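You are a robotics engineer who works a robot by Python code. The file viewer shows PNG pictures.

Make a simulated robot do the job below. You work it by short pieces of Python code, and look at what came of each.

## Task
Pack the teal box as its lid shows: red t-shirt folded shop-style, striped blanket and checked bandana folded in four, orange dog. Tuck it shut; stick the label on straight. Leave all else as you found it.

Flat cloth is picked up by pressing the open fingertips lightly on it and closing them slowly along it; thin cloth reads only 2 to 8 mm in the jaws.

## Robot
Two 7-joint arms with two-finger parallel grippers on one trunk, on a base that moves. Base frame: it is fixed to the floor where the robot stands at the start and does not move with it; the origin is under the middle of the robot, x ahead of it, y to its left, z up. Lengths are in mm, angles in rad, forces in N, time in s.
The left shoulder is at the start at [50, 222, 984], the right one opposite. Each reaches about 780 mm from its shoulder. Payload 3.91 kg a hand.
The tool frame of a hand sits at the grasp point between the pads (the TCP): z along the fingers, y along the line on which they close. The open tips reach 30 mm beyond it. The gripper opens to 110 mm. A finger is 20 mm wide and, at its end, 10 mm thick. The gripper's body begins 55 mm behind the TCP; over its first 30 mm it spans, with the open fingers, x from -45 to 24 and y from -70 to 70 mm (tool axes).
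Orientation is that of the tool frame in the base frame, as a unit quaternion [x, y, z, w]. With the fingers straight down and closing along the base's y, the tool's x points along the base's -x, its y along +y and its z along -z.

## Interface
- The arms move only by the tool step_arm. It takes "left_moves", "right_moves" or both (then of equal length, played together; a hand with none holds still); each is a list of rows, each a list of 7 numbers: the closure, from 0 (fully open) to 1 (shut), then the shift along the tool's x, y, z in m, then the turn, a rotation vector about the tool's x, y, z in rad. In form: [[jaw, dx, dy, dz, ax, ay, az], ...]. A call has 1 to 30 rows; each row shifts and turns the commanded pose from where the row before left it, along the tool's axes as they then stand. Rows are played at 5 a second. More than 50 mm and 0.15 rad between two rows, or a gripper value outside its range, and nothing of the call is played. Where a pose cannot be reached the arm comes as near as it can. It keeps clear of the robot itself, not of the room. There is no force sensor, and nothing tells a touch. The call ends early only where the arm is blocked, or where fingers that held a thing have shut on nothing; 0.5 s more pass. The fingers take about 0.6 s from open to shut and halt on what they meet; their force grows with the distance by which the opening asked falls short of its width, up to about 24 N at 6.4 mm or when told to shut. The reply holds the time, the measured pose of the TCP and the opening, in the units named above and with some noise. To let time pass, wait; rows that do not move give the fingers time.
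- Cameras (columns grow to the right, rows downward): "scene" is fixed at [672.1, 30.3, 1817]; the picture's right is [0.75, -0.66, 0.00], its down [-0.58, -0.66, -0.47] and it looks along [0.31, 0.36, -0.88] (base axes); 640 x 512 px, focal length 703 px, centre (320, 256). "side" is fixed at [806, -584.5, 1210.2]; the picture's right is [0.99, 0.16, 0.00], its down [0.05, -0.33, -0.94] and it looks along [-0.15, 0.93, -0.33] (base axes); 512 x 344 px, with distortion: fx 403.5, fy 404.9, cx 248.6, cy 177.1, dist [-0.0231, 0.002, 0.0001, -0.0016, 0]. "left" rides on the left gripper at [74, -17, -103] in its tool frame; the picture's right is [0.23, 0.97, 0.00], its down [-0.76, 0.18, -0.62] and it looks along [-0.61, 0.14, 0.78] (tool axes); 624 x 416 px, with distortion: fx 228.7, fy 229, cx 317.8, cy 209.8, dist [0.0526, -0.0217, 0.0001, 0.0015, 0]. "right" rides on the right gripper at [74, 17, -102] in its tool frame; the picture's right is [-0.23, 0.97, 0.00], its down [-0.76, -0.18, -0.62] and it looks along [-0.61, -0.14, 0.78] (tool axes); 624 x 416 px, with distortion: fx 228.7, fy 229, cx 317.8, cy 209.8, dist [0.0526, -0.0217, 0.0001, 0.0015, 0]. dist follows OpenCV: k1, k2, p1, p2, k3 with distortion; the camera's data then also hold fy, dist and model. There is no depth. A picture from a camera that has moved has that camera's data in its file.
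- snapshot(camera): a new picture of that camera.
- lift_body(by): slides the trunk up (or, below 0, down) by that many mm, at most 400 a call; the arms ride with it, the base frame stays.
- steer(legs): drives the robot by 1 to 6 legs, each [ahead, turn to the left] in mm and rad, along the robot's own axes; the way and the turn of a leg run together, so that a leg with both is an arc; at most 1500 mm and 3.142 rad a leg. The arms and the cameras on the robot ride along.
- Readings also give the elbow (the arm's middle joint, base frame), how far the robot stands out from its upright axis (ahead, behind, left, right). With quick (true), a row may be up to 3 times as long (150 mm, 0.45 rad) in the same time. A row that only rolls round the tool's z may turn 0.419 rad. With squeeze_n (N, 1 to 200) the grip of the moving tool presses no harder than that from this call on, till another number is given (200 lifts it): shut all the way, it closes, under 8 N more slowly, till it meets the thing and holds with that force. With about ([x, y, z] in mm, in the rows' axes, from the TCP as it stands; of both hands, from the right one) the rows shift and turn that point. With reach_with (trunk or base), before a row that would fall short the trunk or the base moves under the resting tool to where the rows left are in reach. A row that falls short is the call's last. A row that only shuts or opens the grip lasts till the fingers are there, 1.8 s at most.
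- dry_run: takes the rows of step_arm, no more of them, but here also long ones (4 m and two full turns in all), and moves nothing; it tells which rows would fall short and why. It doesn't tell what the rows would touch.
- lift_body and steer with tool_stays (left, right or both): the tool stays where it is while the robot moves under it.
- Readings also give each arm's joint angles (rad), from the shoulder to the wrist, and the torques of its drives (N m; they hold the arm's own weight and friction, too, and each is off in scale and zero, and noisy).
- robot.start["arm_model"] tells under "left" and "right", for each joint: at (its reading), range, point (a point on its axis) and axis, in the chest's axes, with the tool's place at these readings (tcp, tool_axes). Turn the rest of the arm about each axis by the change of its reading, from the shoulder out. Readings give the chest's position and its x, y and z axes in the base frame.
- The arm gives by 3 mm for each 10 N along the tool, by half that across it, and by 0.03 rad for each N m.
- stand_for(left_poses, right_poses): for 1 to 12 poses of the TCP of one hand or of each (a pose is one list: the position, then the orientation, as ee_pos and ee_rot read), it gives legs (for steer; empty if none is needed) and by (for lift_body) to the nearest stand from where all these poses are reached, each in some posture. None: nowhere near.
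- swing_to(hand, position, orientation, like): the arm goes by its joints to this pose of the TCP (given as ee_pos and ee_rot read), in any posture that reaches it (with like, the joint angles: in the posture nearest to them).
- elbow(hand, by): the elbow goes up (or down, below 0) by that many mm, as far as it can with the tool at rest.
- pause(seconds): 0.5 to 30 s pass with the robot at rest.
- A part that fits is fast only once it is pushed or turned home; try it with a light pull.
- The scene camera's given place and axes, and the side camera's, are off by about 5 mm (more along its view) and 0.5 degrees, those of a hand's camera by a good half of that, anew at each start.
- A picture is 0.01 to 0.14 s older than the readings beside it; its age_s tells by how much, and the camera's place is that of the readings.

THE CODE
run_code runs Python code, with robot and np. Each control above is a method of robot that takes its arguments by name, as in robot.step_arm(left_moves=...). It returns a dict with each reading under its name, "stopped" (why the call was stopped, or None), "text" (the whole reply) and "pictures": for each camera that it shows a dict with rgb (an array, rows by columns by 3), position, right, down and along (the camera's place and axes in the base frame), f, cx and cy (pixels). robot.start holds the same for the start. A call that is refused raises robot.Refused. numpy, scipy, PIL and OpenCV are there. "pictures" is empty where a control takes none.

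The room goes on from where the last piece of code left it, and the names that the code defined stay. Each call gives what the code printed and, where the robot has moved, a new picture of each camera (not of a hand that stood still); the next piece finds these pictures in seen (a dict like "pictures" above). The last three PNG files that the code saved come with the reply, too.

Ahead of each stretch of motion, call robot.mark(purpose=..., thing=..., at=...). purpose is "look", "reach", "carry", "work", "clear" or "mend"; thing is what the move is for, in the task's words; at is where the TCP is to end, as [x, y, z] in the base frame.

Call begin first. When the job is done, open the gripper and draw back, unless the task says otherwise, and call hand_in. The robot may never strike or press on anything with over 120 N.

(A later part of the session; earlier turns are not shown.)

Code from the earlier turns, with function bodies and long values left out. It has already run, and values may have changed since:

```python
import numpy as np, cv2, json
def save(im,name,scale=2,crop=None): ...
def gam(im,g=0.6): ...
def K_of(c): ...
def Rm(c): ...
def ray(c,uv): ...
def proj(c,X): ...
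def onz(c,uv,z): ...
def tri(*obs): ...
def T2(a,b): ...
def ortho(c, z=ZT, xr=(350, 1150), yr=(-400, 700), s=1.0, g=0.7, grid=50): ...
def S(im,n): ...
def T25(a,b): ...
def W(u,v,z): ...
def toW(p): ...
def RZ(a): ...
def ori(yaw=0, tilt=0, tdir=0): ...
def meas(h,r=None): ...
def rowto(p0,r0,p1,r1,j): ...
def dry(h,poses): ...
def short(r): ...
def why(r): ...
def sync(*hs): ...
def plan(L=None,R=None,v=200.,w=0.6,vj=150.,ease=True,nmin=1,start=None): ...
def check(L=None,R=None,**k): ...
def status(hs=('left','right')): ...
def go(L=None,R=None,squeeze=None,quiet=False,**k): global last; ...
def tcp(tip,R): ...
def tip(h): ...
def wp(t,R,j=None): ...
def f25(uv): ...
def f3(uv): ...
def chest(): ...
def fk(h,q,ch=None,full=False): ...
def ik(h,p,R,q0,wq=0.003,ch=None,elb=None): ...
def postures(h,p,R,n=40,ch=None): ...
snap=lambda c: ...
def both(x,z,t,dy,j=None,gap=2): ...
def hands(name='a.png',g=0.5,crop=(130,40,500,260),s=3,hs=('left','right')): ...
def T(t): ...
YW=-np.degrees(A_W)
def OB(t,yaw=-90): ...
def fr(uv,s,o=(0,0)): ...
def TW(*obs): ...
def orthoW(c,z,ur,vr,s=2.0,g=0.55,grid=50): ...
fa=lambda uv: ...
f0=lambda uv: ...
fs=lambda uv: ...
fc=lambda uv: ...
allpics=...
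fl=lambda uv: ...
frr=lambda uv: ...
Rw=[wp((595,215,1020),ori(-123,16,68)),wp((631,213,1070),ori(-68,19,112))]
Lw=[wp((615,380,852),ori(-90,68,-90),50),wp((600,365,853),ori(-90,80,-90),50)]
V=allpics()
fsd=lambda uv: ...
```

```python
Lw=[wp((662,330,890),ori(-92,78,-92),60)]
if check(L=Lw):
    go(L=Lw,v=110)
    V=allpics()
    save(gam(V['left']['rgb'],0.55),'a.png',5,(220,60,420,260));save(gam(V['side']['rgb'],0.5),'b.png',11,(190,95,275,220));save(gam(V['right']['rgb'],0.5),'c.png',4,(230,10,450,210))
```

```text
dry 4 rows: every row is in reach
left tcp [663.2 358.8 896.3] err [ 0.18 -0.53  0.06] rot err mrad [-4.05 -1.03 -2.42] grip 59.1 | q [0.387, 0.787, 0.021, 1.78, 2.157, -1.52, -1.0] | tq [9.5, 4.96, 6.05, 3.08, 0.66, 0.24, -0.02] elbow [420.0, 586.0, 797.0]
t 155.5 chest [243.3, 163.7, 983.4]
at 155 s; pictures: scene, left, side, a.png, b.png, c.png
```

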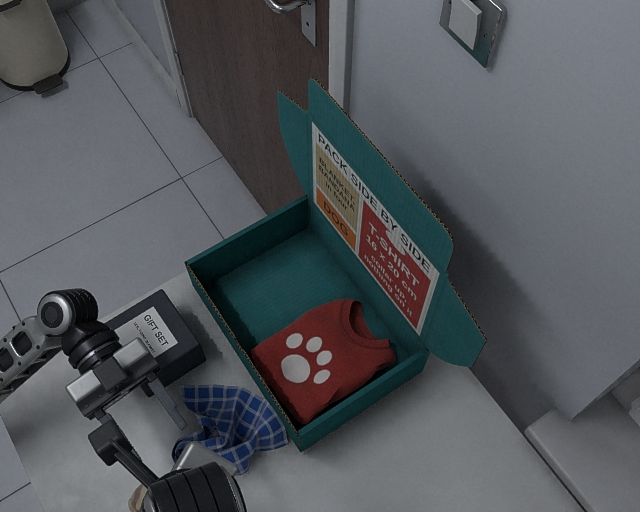

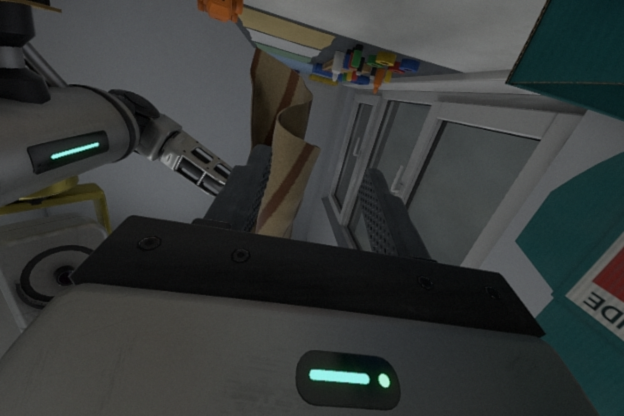

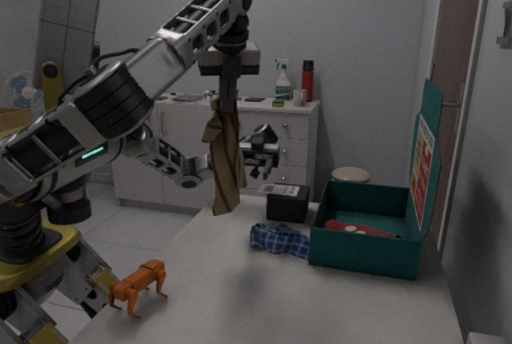

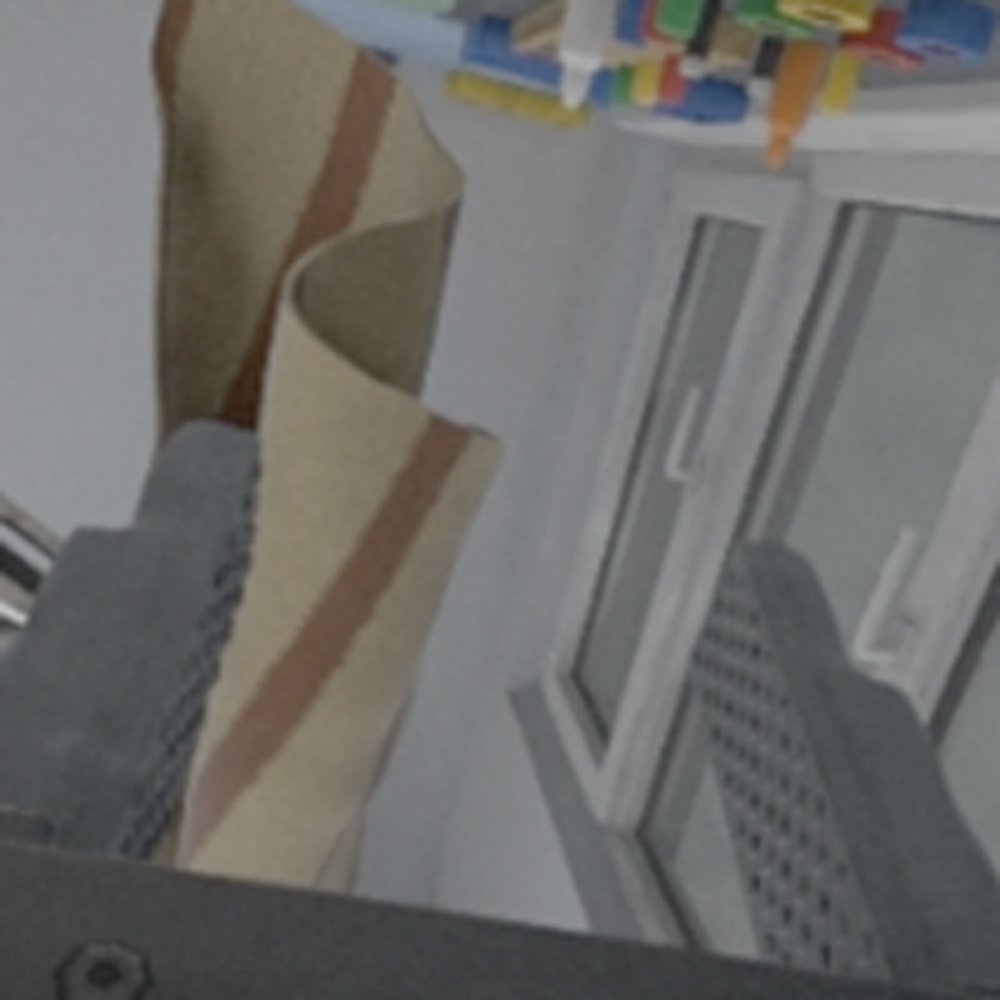

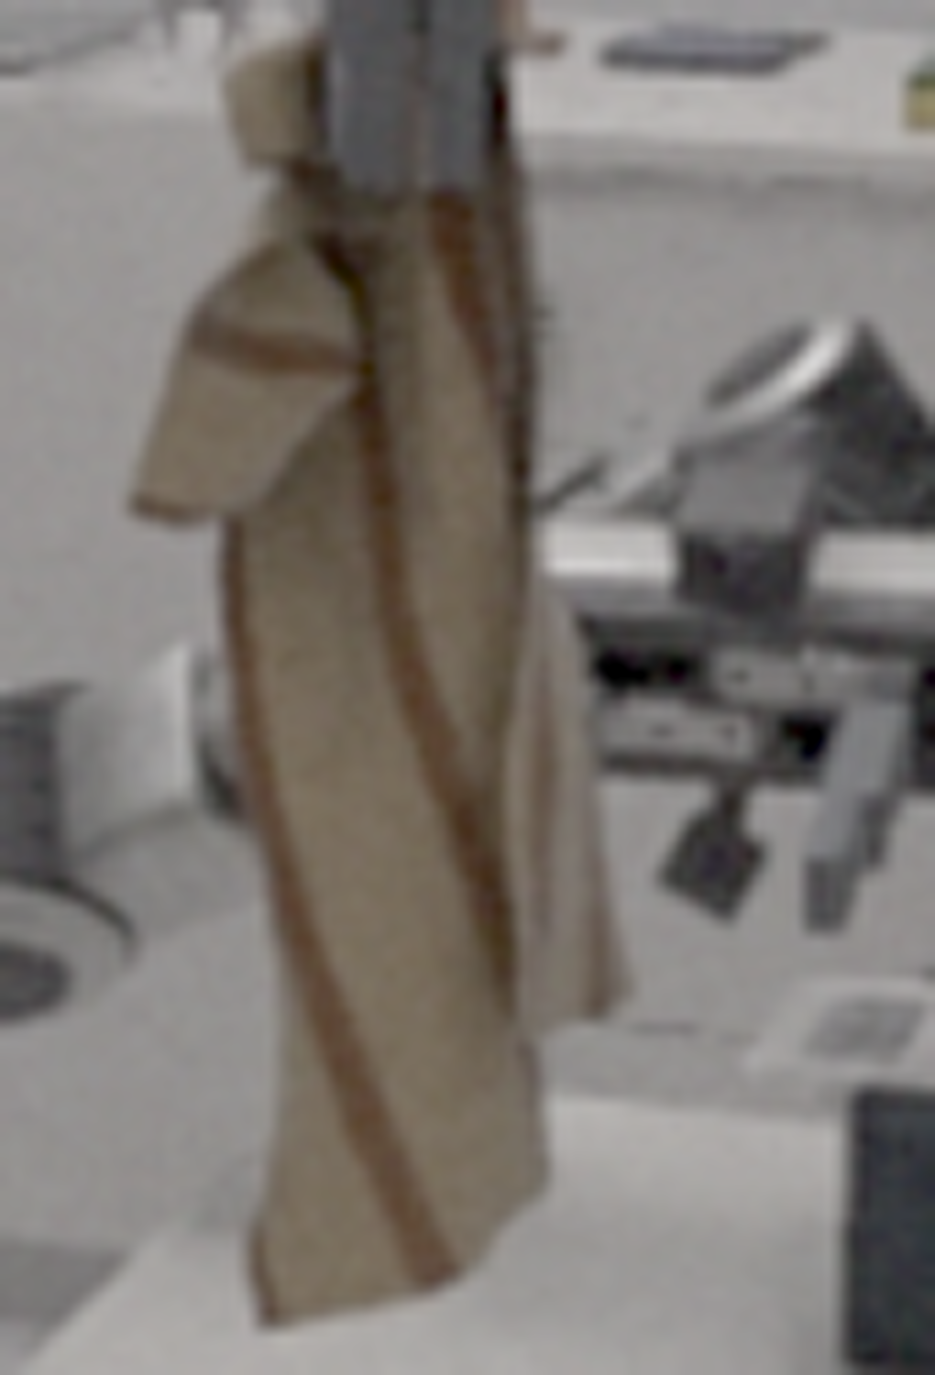

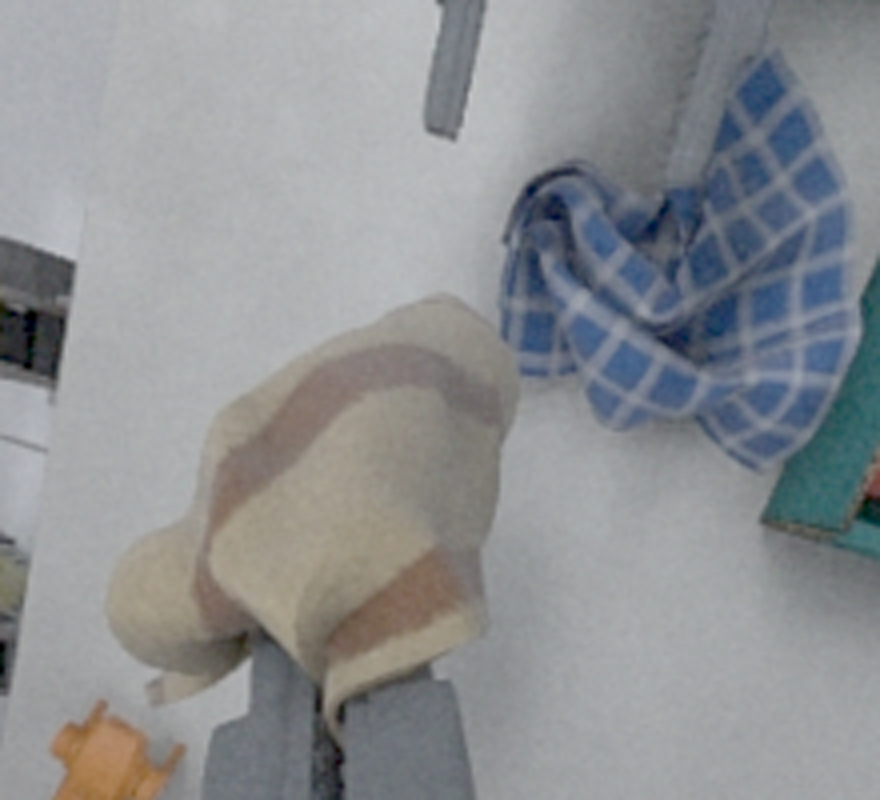

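```python
fs2=lambda uv: fr(uv,11,(190,95))
print('C',tri((V['left'],(256,48)),(V['side'],fs2((262,1328)))))
print('s6',tri((V['left'],fr((378,55),5,(220,60))),(V['side'],fs2((440,1287)))))
print('s5',tri((V['left'],fr((462,185),5,(220,60))),(V['side'],fs2((548,1180)))))
print('C up',tri((V['left'],fr((157,70),5,(220,60))),(V['side'],fs2((248,1235)))))
save(gam(V['left']['rgb'],0.55),'a.png',8,(235,35,335,135))
```

```text
C (array([591.7, 226.8, 823.2]), [1.4, 1.4])
s6 (array([628.4, 233.5, 832.2]), [1.7, 1.7])
s5 (array([647.4, 254.7, 848.6]), [1.9, 1.9])
C up (array([589.2, 227.1, 843.6]), [1.5, 1.5])
at 155 s; pictures: a.png
```

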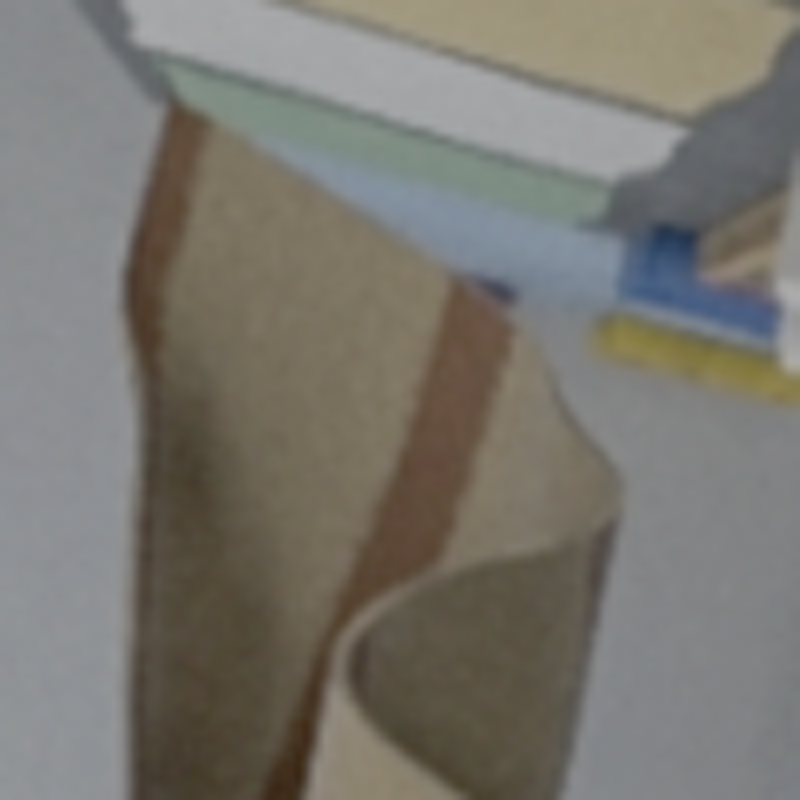

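```python
Rw=[wp((610,215,1088),ori(-118,20,62)),wp((585,225,1100),ori(-168,21,18))]
Lw=[wp((632,345,878),ori(-91,80,-91),60),wp((607,330,864),ori(-90,82,-90),60)]
if check(L=Lw,R=Rw,v=130,w=0.55):
    go(L=Lw,R=Rw,v=130,w=0.55)
    V=allpics()
    save(gam(V['left']['rgb'],0.55),'a.png',5,(220,60,420,260));save(gam(V['side']['rgb'],0.5),'b.png',8,(175,75,275,220));save(gam(V['right']['rgb'],0.5),'c.png',4,(200,10,450,210))
```

```text
dry 18 rows: every row is in reach
left tcp [607.  359.5 868.6] err [ 0.   -0.21  0.42] rot err mrad [-5.56 -3.85 -2.27] grip 59.1 | q [0.038, 0.74, 0.237, 1.984, 2.185, -1.464, -1.052] | tq [6.42, 4.65, 5.05, 2.96, 0.62, 0.16, -0.05] elbow [349.0, 584.0, 769.0]
right tcp [ 574.5  221.2 1128. ] err [-0.28 -0.48 -0.01] rot err mrad [ 8.03 -2.97  3.9 ] grip 2.7 | q [2.489, 0.065, -1.487, 1.401, -0.995, 1.628, 1.166] | tq [13.09, 3.27, 3.78, -3.79, -0.22, -0.17, -0.02] elbow [458.0, -73.0, 1221.9]
t 159.5 chest [243.3, 163.7, 984.4]
at 160 s; pictures: scene, right, left, side, a.png, b.png, c.png
```

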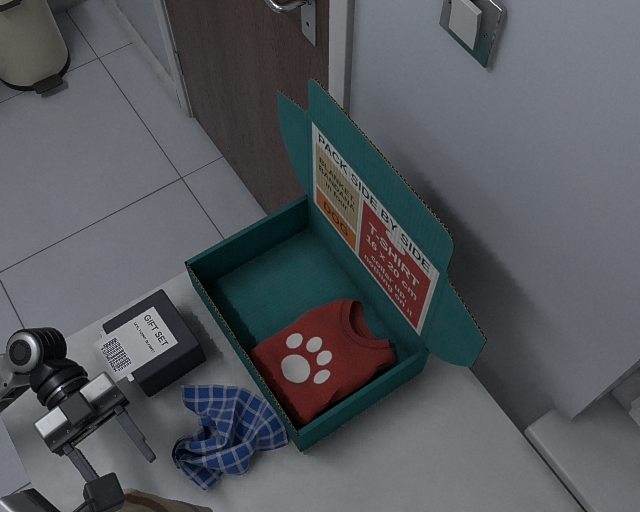

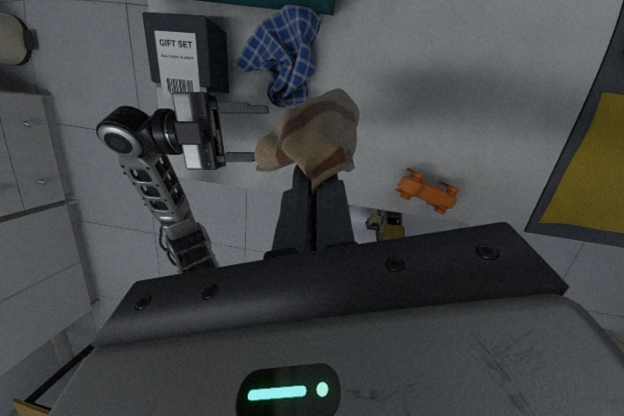

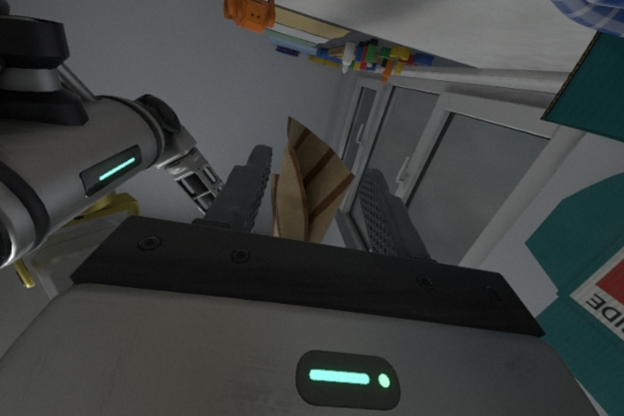

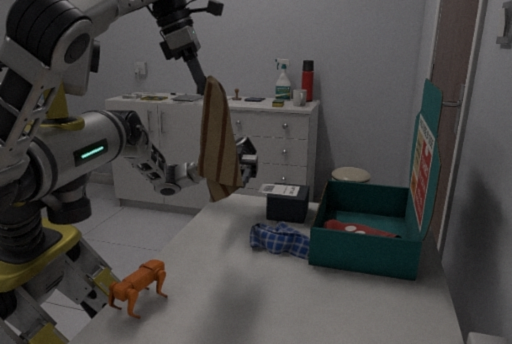

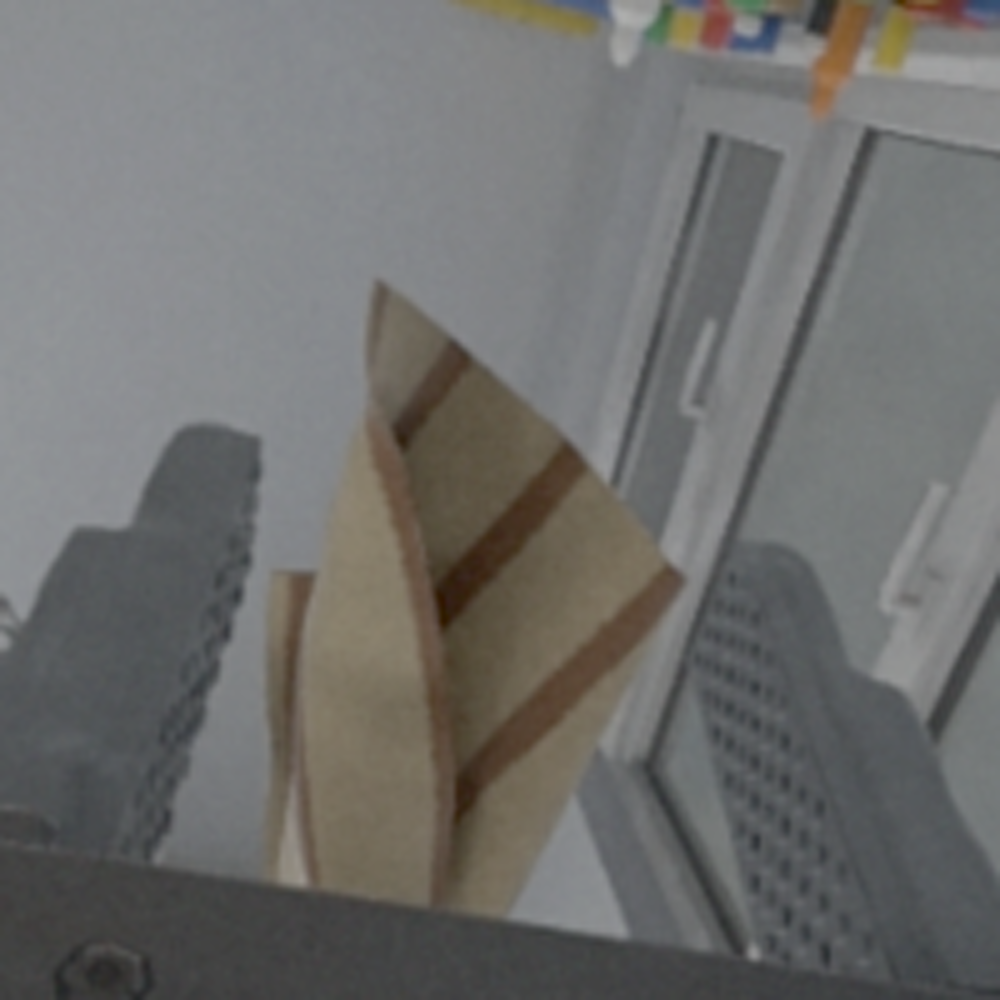

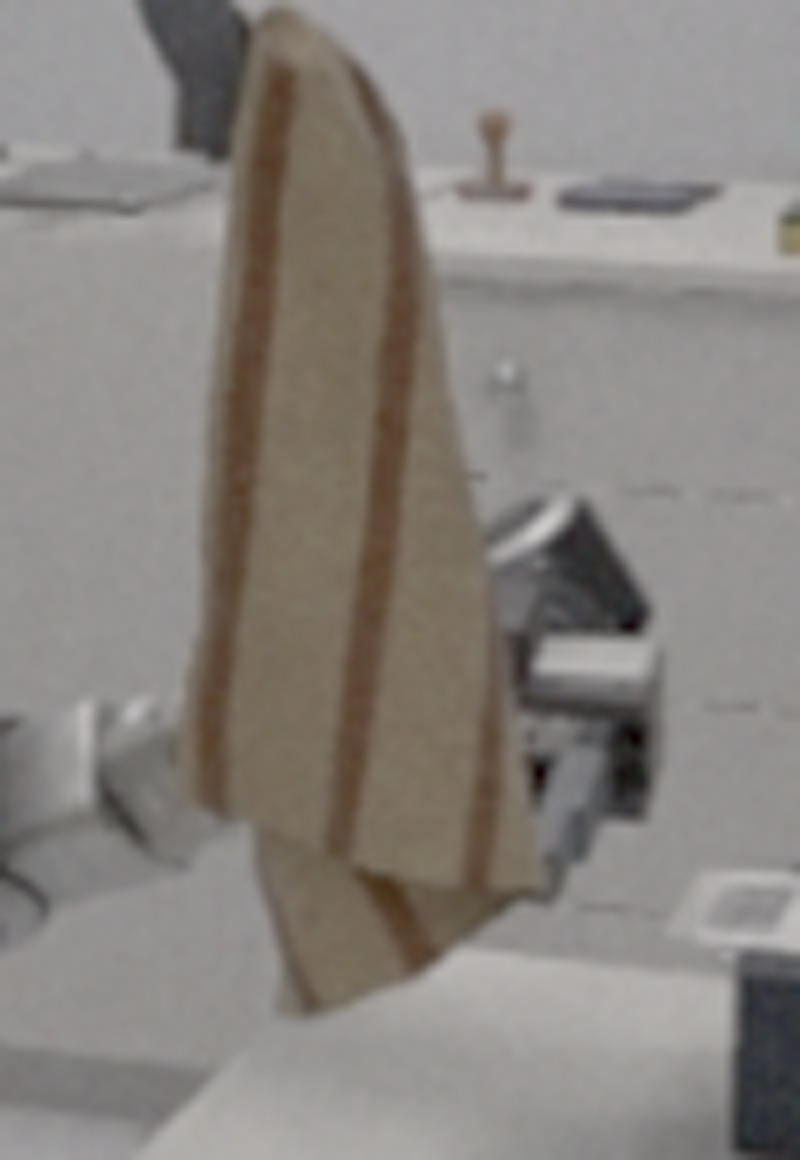

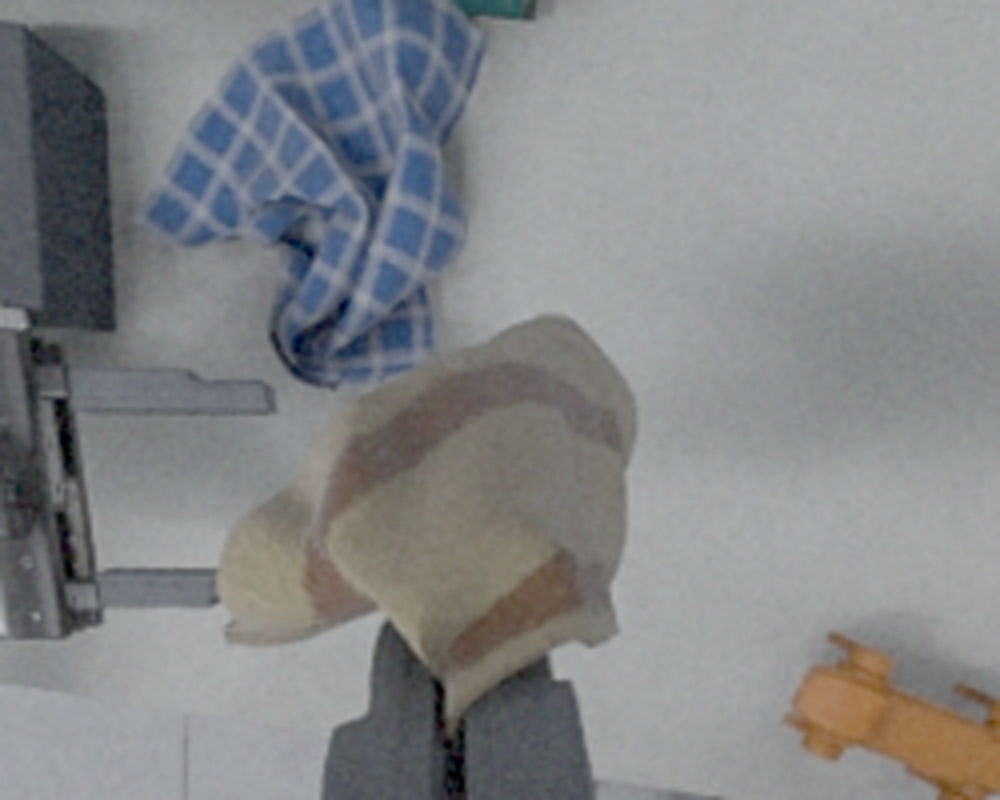

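```python
l1=V['left']; p1=fr((380,281),5,(220,60))
print('C',tri((l1,p1),(V['side'],fr((302,1013),8,(175,75)))))
for y in (240,260,280):
    o,v=ray(l1,p1); print(o+v*(y-o[1])/v[1])
robot.mark(purpose="reach",thing="striped blanket",at=[597,268,868])
go(L=[wp((598,285,862),ori(-90,82,-90),50)],v=90)
V=allpics()
save(gam(V['left']['rgb'],0.55),'a.png',5,(220,60,420,260));save(gam(V['side']['rgb'],0.5),'b.png',12,(190,150,265,220))
```

```text
C (array([584.5, 249.1, 847.6]), [1.8, 1.8])
[585.43 240.   847.81]
[585.9  260.   844.47]
[586.38 280.   841.14]
left tcp [597.9 314.2 866.8] err [-0.1  -0.51  0.62] rot err mrad [-2.5  -2.92 -1.21] grip 51.3 | q [0.047, 0.71, 0.134, 2.096, 2.103, -1.346, -0.998] | tq [6.0, 3.73, 5.24, 3.22, 0.64, 0.2, -0.12] elbow [352.0, 576.0, 762.0]
t 161.5 chest [243.3, 163.7, 984.3]
at 162 s; pictures: scene, left, side, a.png, b.png
```

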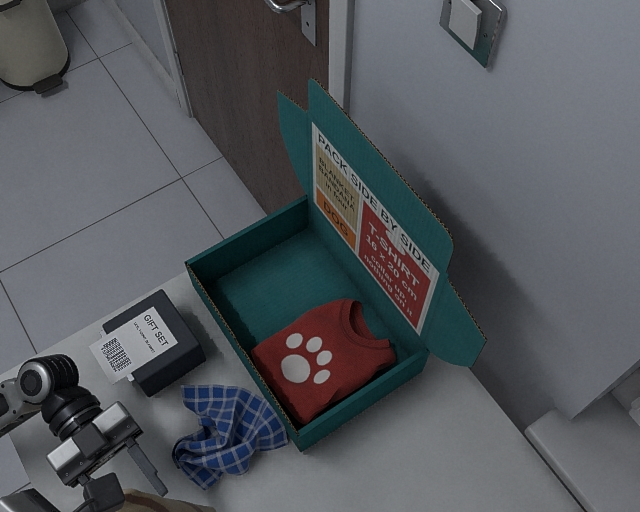

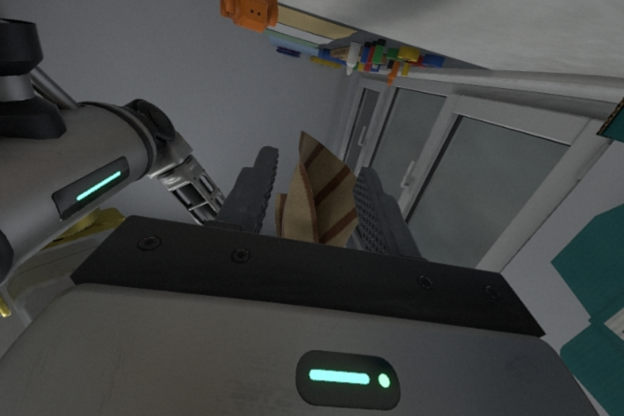

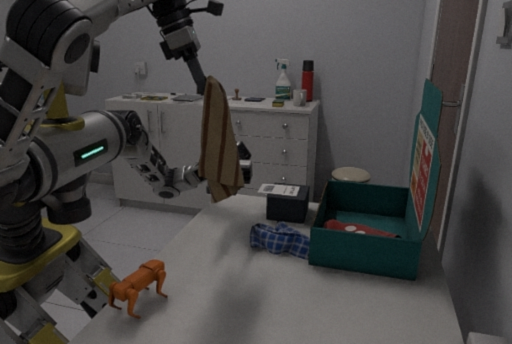

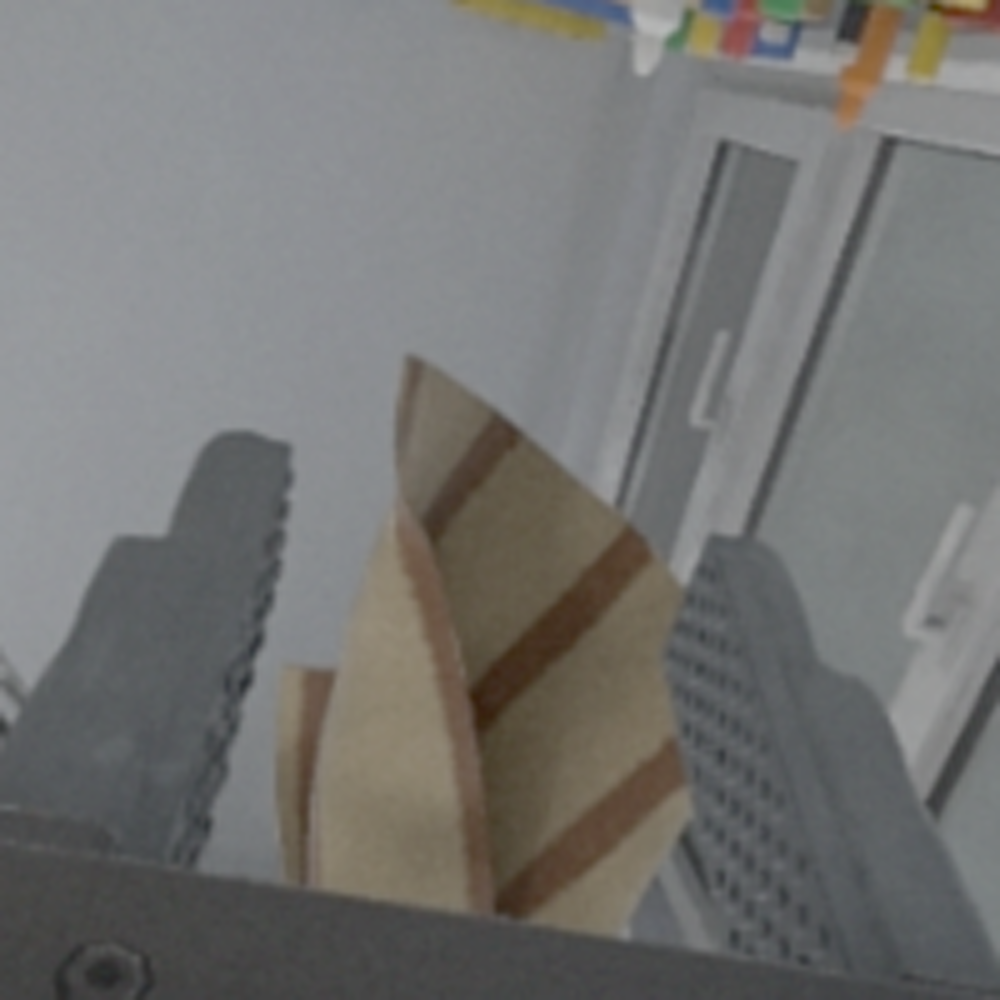

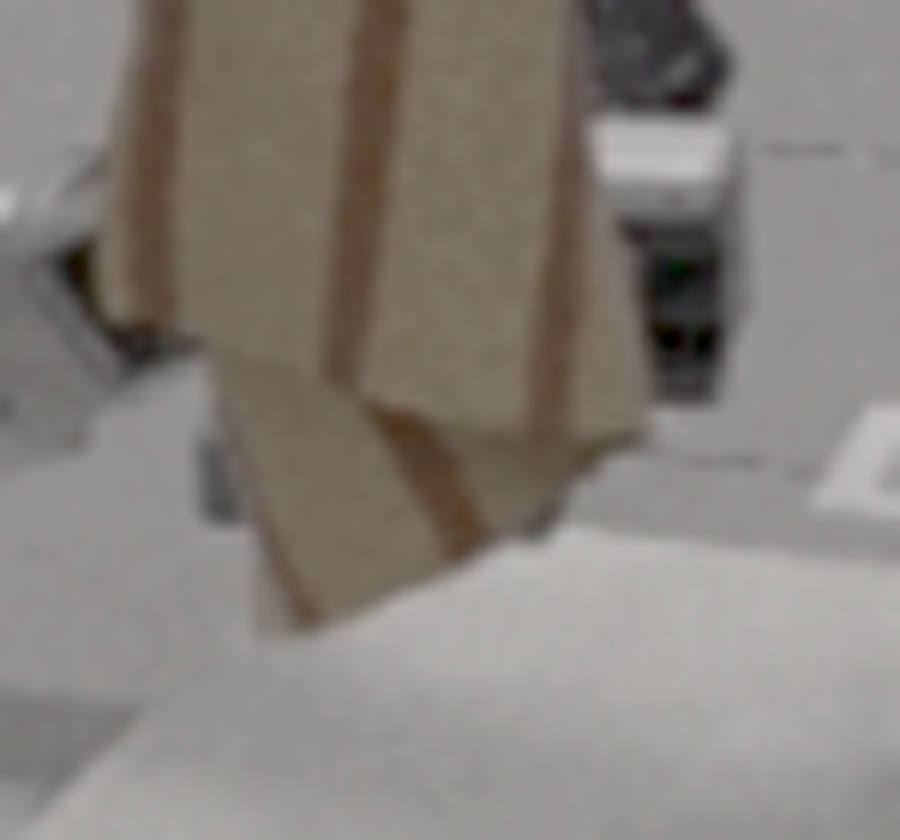

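```python
l2=V['left']; f5=lambda uv: fr(uv,5,(220,60)); f12=lambda uv: fr(uv,12,(190,150))
print('C',tri((l1,f5((380,281))),(l2,f5((411,354)))),tri((l1,f5((380,281))),(l2,f5((411,354))),(V['side'],f12((262,632)))))
print('s6',tri((l1,f5((462,349))),(l2,f5((511,425)))),tri((l1,f5((462,349))),(l2,f5((511,425))),(V['side'],f12((310,628)))))
print('s5',tri((l1,f5((575,452))),(l2,f5((640,542)))),tri((l1,f5((575,452))),(l2,f5((640,542))),(V['side'],f12((465,552)))))
print('curl',tri((l1,f5((372,395))),(l2,f5((400,495)))))
```

```text
C (array([584.5, 224.1, 850.9]), [0.7, 0.7]) (array([584.1, 241.5, 848.2]), [1.5, 0.7, 1.7])
s6 (array([604.3, 215.1, 861.5]), [0.1, 0.1]) (array([603.8, 206.3, 864.4]), [1.5, 1.5, 2.9])
s5 (array([633.2, 218.6, 876.8]), [0.2, 0.2]) (array([630.5, 223.4, 875.7]), [2.0, 1.5, 3.5])
curl (array([586.8, 250.3, 866.5]), [1.0, 1.0])
at 162 s; pictures: none, as the robot has not moved
```

```python
go(L=[wp((590,255,858),ori(-88,84,-88),46),wp((589,223,857),ori(-88,84,-88),44)],v=70,quiet=True)
l3=snap('left')
go(L=[(None,None,0)],vj=55,ease=False)
V=allpics()
S(np.hstack([cv2.resize(gam(x['rgb'],0.55)[80:260,240:400],None,fx=4.5,fy=4.5,interpolation=cv2.INTER_CUBIC) for x in (l3,V['left'])]),'a.png')
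save(gam(V['side']['rgb'],0.5),'b.png',12,(190,150,265,220))
```

```text
left tcp [588.1 252.4 860.4] err [ 0.14 -0.42  0.26] rot err mrad [-6.7   0.1  -0.86] grip 2.4 | q [0.051, 0.616, -0.021, 2.211, 1.929, -1.178, -0.922] | tq [6.3, 3.15, 4.34, 3.22, 0.57, 0.22, -0.08] elbow [352.0, 551.0, 743.0]
t 174.1 chest [243.3, 163.7, 984.3]
at 174 s; pictures: scene, left, side, a.png, b.png
```

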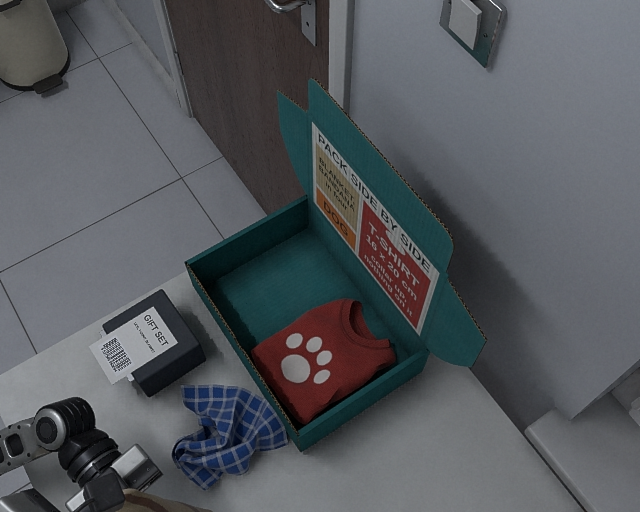

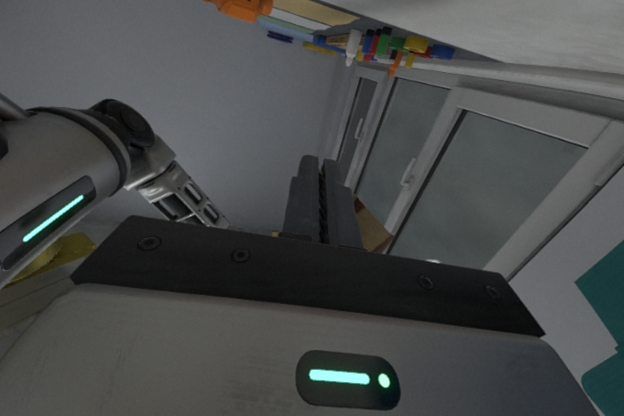

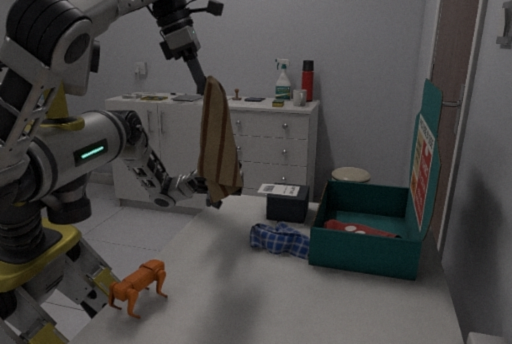

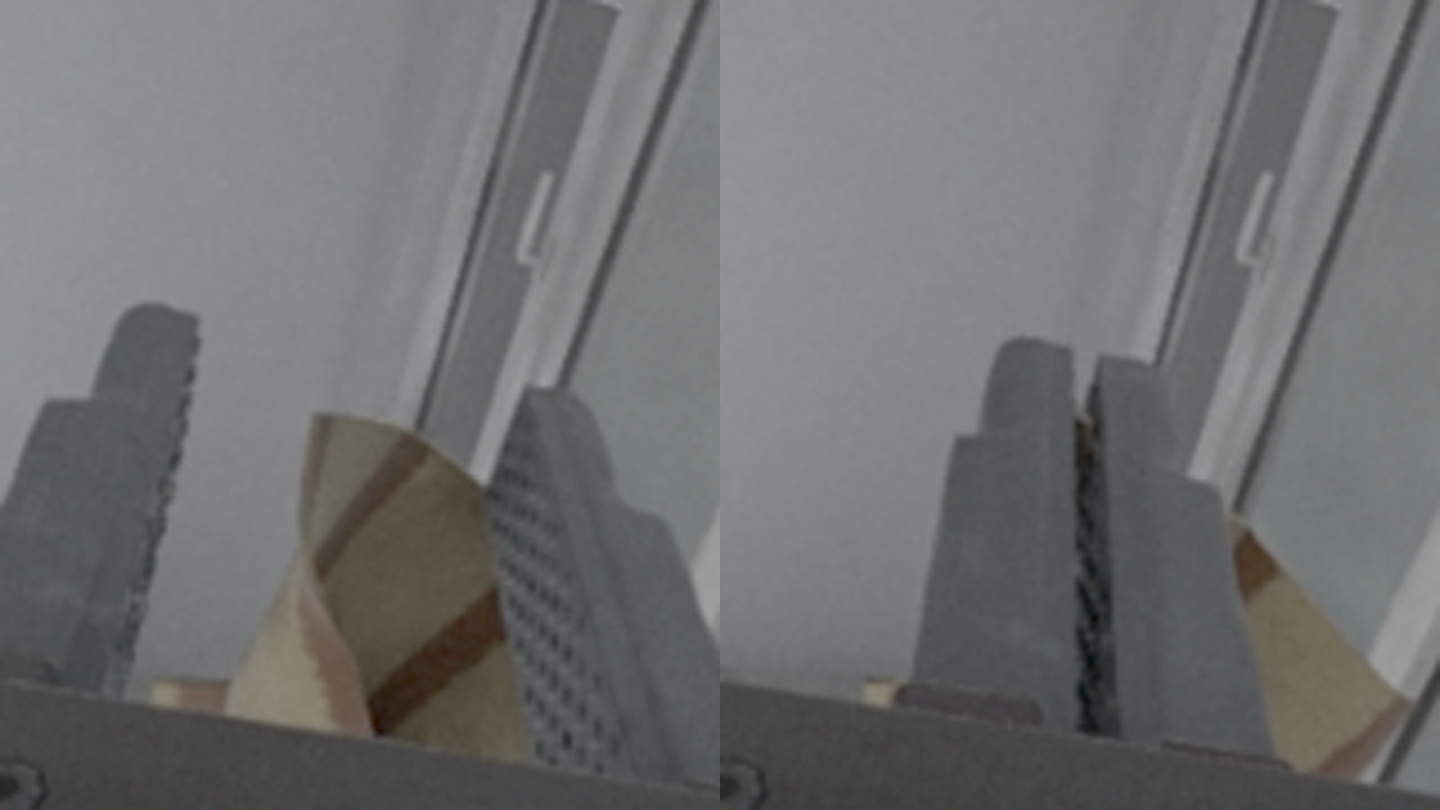

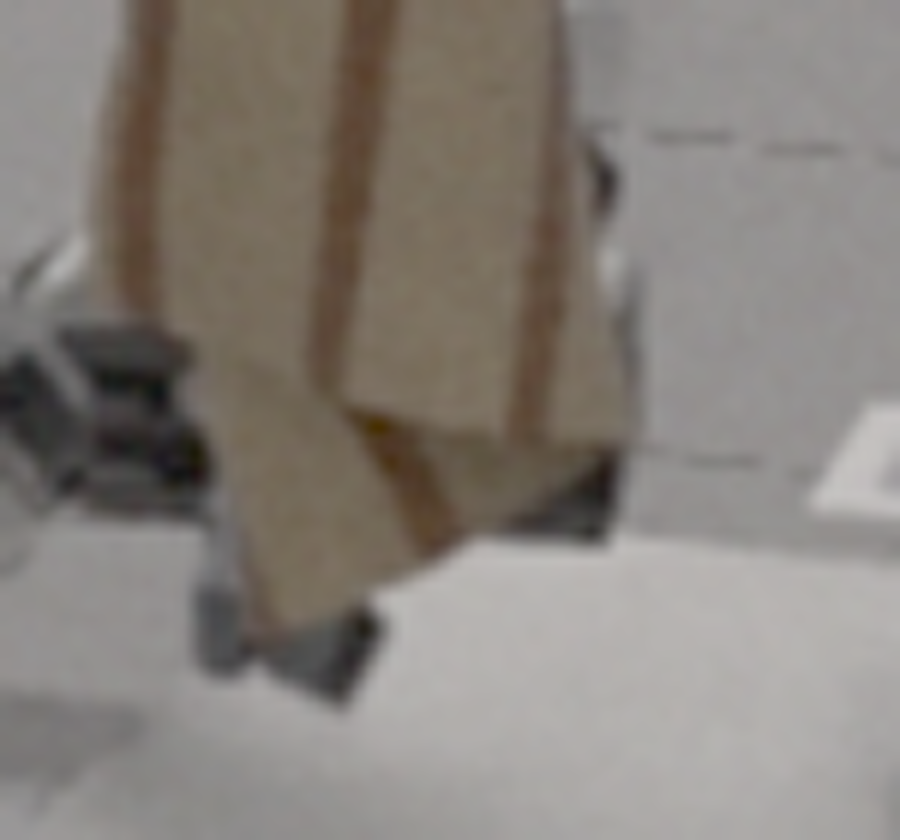

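```python
Lw=[wp((610,275,895),ori(-92,58,-92)),wp((660,270,965),ori(-95,28,-95)),wp(W(680,305,1005),ori(-90+YW,8,-90+YW))]
Rw=[wp((605,180,1090),ori(-168,20,15)),wp((650,90,1050),ori(-168,18,10)),wp(W(680,95,1005),ori(-168,12,5))]
if check(L=Lw,R=Rw,v=140):
    robot.mark(purpose="work",thing="striped blanket",at=[float(x) for x in W(680,305,1035)])
    go(L=Lw,R=Rw,v=140)
    V=allpics()
    save(gam(V['left']['rgb'],0.55),'a.png',4,(180,20,460,260));save(gam(V['side']['rgb'],0.5),'b.png',6,(160,100,330,290));save(gam(V['right']['rgb'],0.5),'c.png',4,(100,10,420,230))
```

```text
dry 14 rows: every row is in reach
left tcp [ 713.7  220.1 1035.3] err [-0.42  0.97  0.59] rot err mrad [ 0.63 -0.26  4.17] grip 2.4 | q [1.911, 0.384, -1.269, 1.286, 1.868, -1.946, -0.586] | tq [15.49, 0.27, 7.21, -0.53, -0.05, -0.04, -0.02] elbow [579.0, 458.0, 1084.0]
right tcp [ 680.6    6.3 1033.4] err [ 0.24  0.11 -0.94] rot err mrad [ 2.14 -6.74  2.26] grip 2.7 | q [2.239, 0.579, -1.691, 1.606, -1.168, 1.658, 0.75] | tq [17.01, -0.99, 5.66, -2.48, -0.16, -0.17, 0.01] elbow [473.0, -221.0, 1144.0]
t 177.4 chest [243.3, 163.8, 984.5]
at 178 s; pictures: scene, right, left, side, a.png, b.png, c.png
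```

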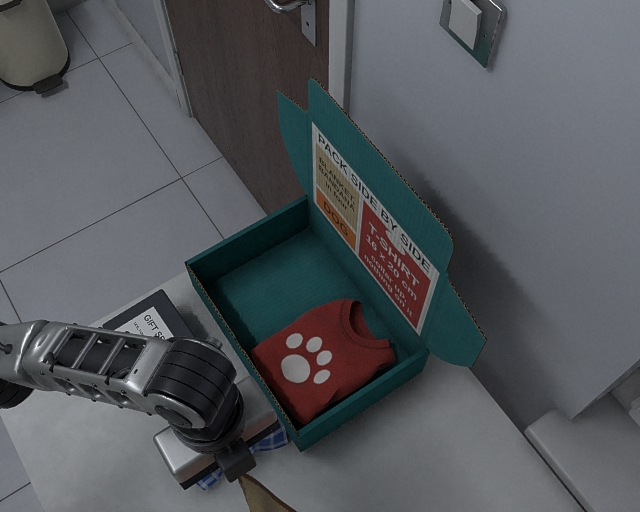

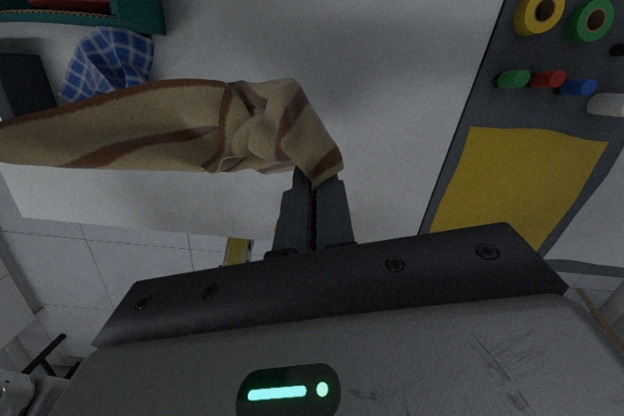

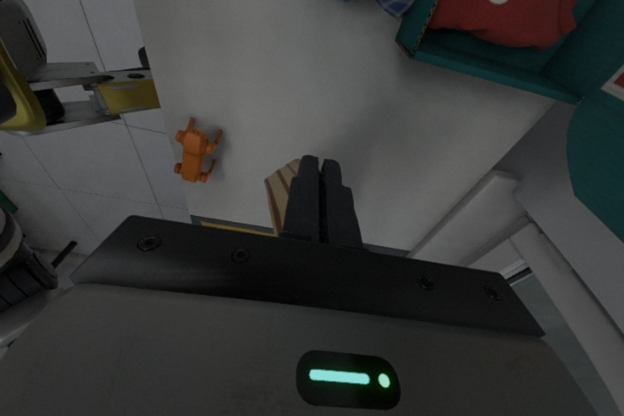

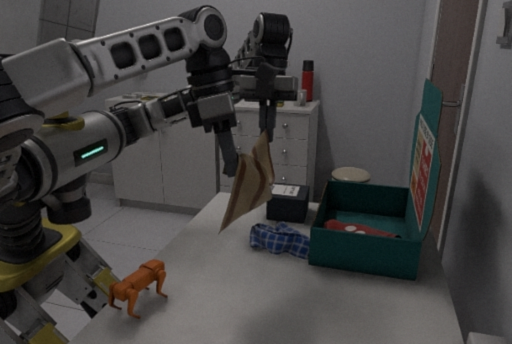

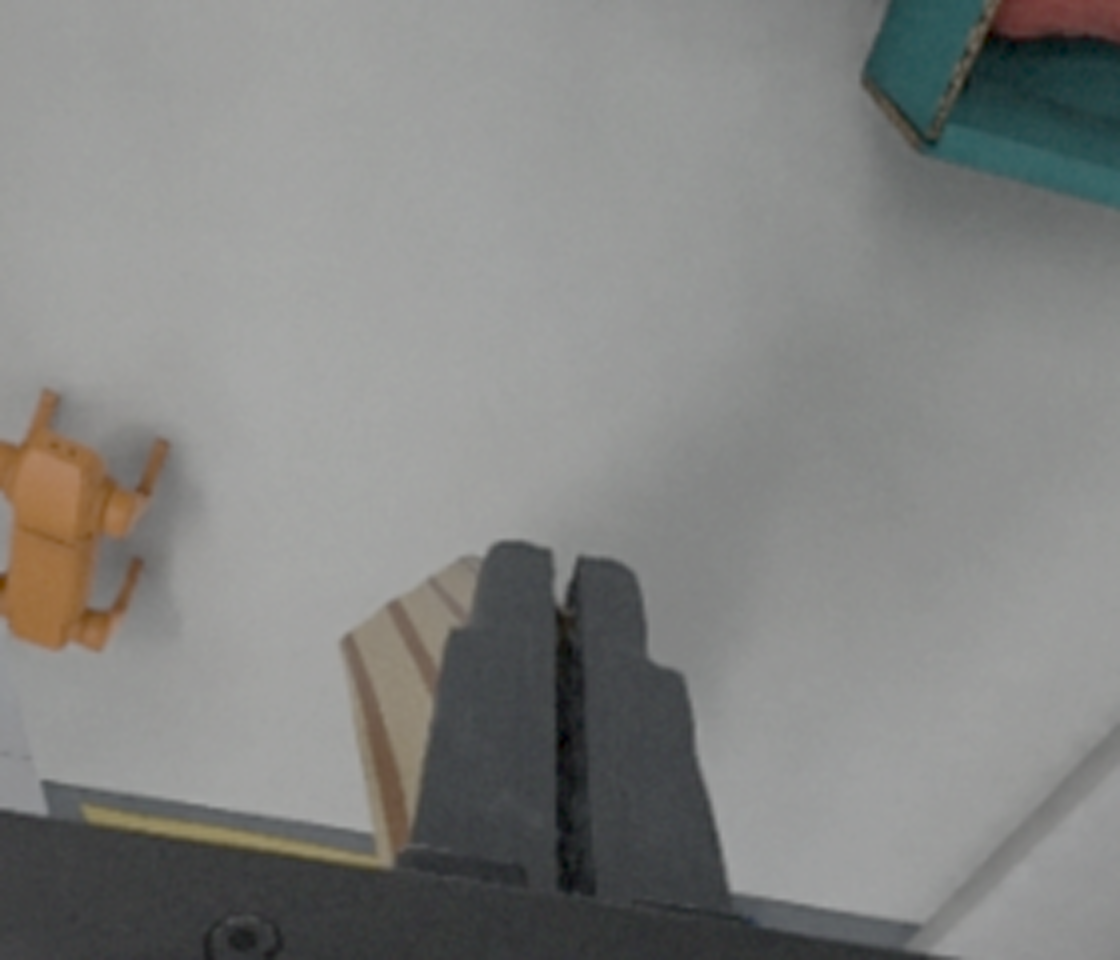

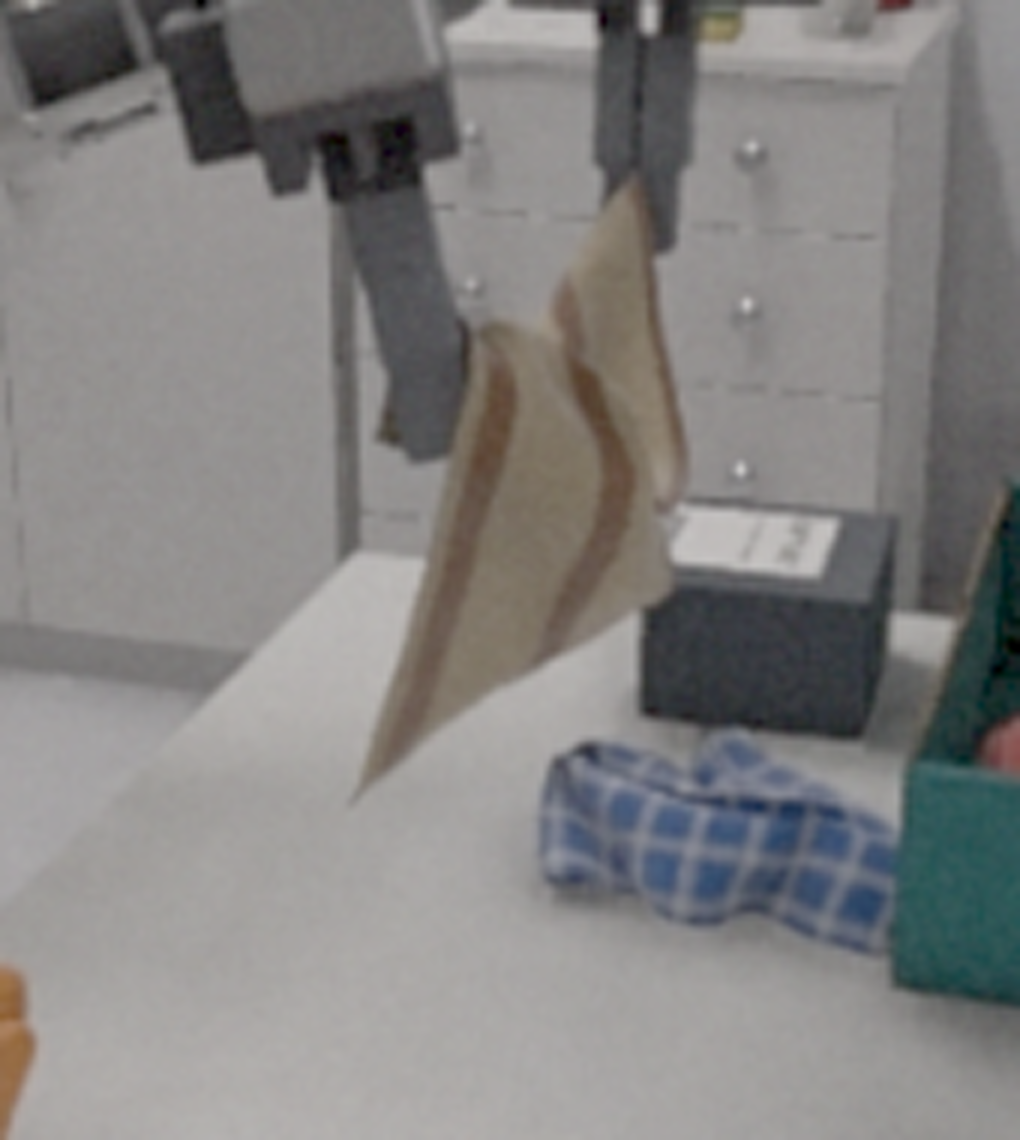

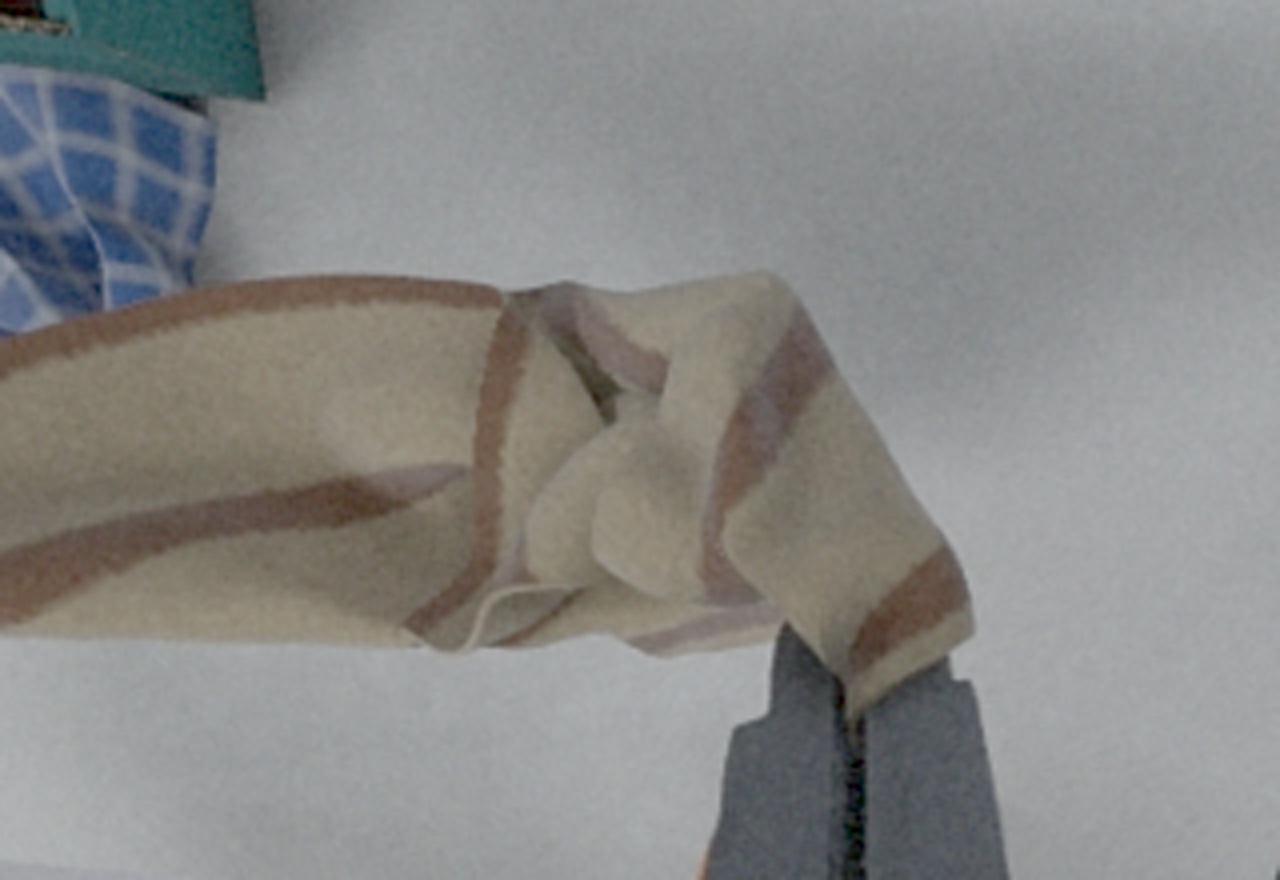

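```python
Lw=[wp(W(680,305,1010),ori(-90+YW,8,-90),0),wp(W(672,300,1050),ori(-90+YW,13,-50)),wp(W(665,295,1085),ori(-90+YW,17,-35)),wp(W(665,295,1085),ori(-90+YW,17,-35))]
Rw=[wp(W(680,95,1005),ori(-168,12,5),35),wp(W(660,50,1010),ori(-150,20,45),50),wp(W(660,70,940),ori(-115,42,78),55),wp(W(665,110,880),ori(-90+YW,60,90+YW),55)]
if check(L=Lw,R=Rw,v=150,w=0.65):
    robot.mark(purpose="mend",thing="striped blanket",at=[float(x) for x in W(665,85,895)])
    go(L=Lw,R=Rw,v=150,w=0.65,vj=90)
    V=allpics()
    save(gam(V['left']['rgb'],0.55),'a.png',4,(180,20,460,260));save(gam(V['side']['rgb'],0.5),'b.png',6,(160,80,330,290));save(gam(V['right']['rgb'],0.5),'c.png',4,(170,0,470,250))
```

```text
dry 14 rows: every row is in reach
left tcp [ 690.4  213.3 1114.7] err [0.16 1.27 1.01] rot err mrad [-1.88  6.83  2.28] grip 2.2 | q [2.168, 0.417, -1.356, 1.365, 1.909, -1.84, -0.548] | tq [13.56, 0.24, 6.21, -2.08, -0.17, 0.02, -0.08] elbow [544.0, 469.0, 1145.0]
right tcp [671.2  -1.7 895.2] err [0.92 0.53 0.2 ] rot err mrad [ 3.55 -3.16 -1.77] grip 53.7 | q [1.48, 1.105, -1.442, 1.845, -0.747, 0.935, -1.045] | tq [15.36, 0.51, 7.19, 0.42, 0.59, -0.37, -0.04] elbow [412.0, -328.0, 974.0]
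t 181.2 chest [243.3, 163.7, 984.6]
at 183 s; pictures: scene, right, left, side, a.png, b.png, c.png
```

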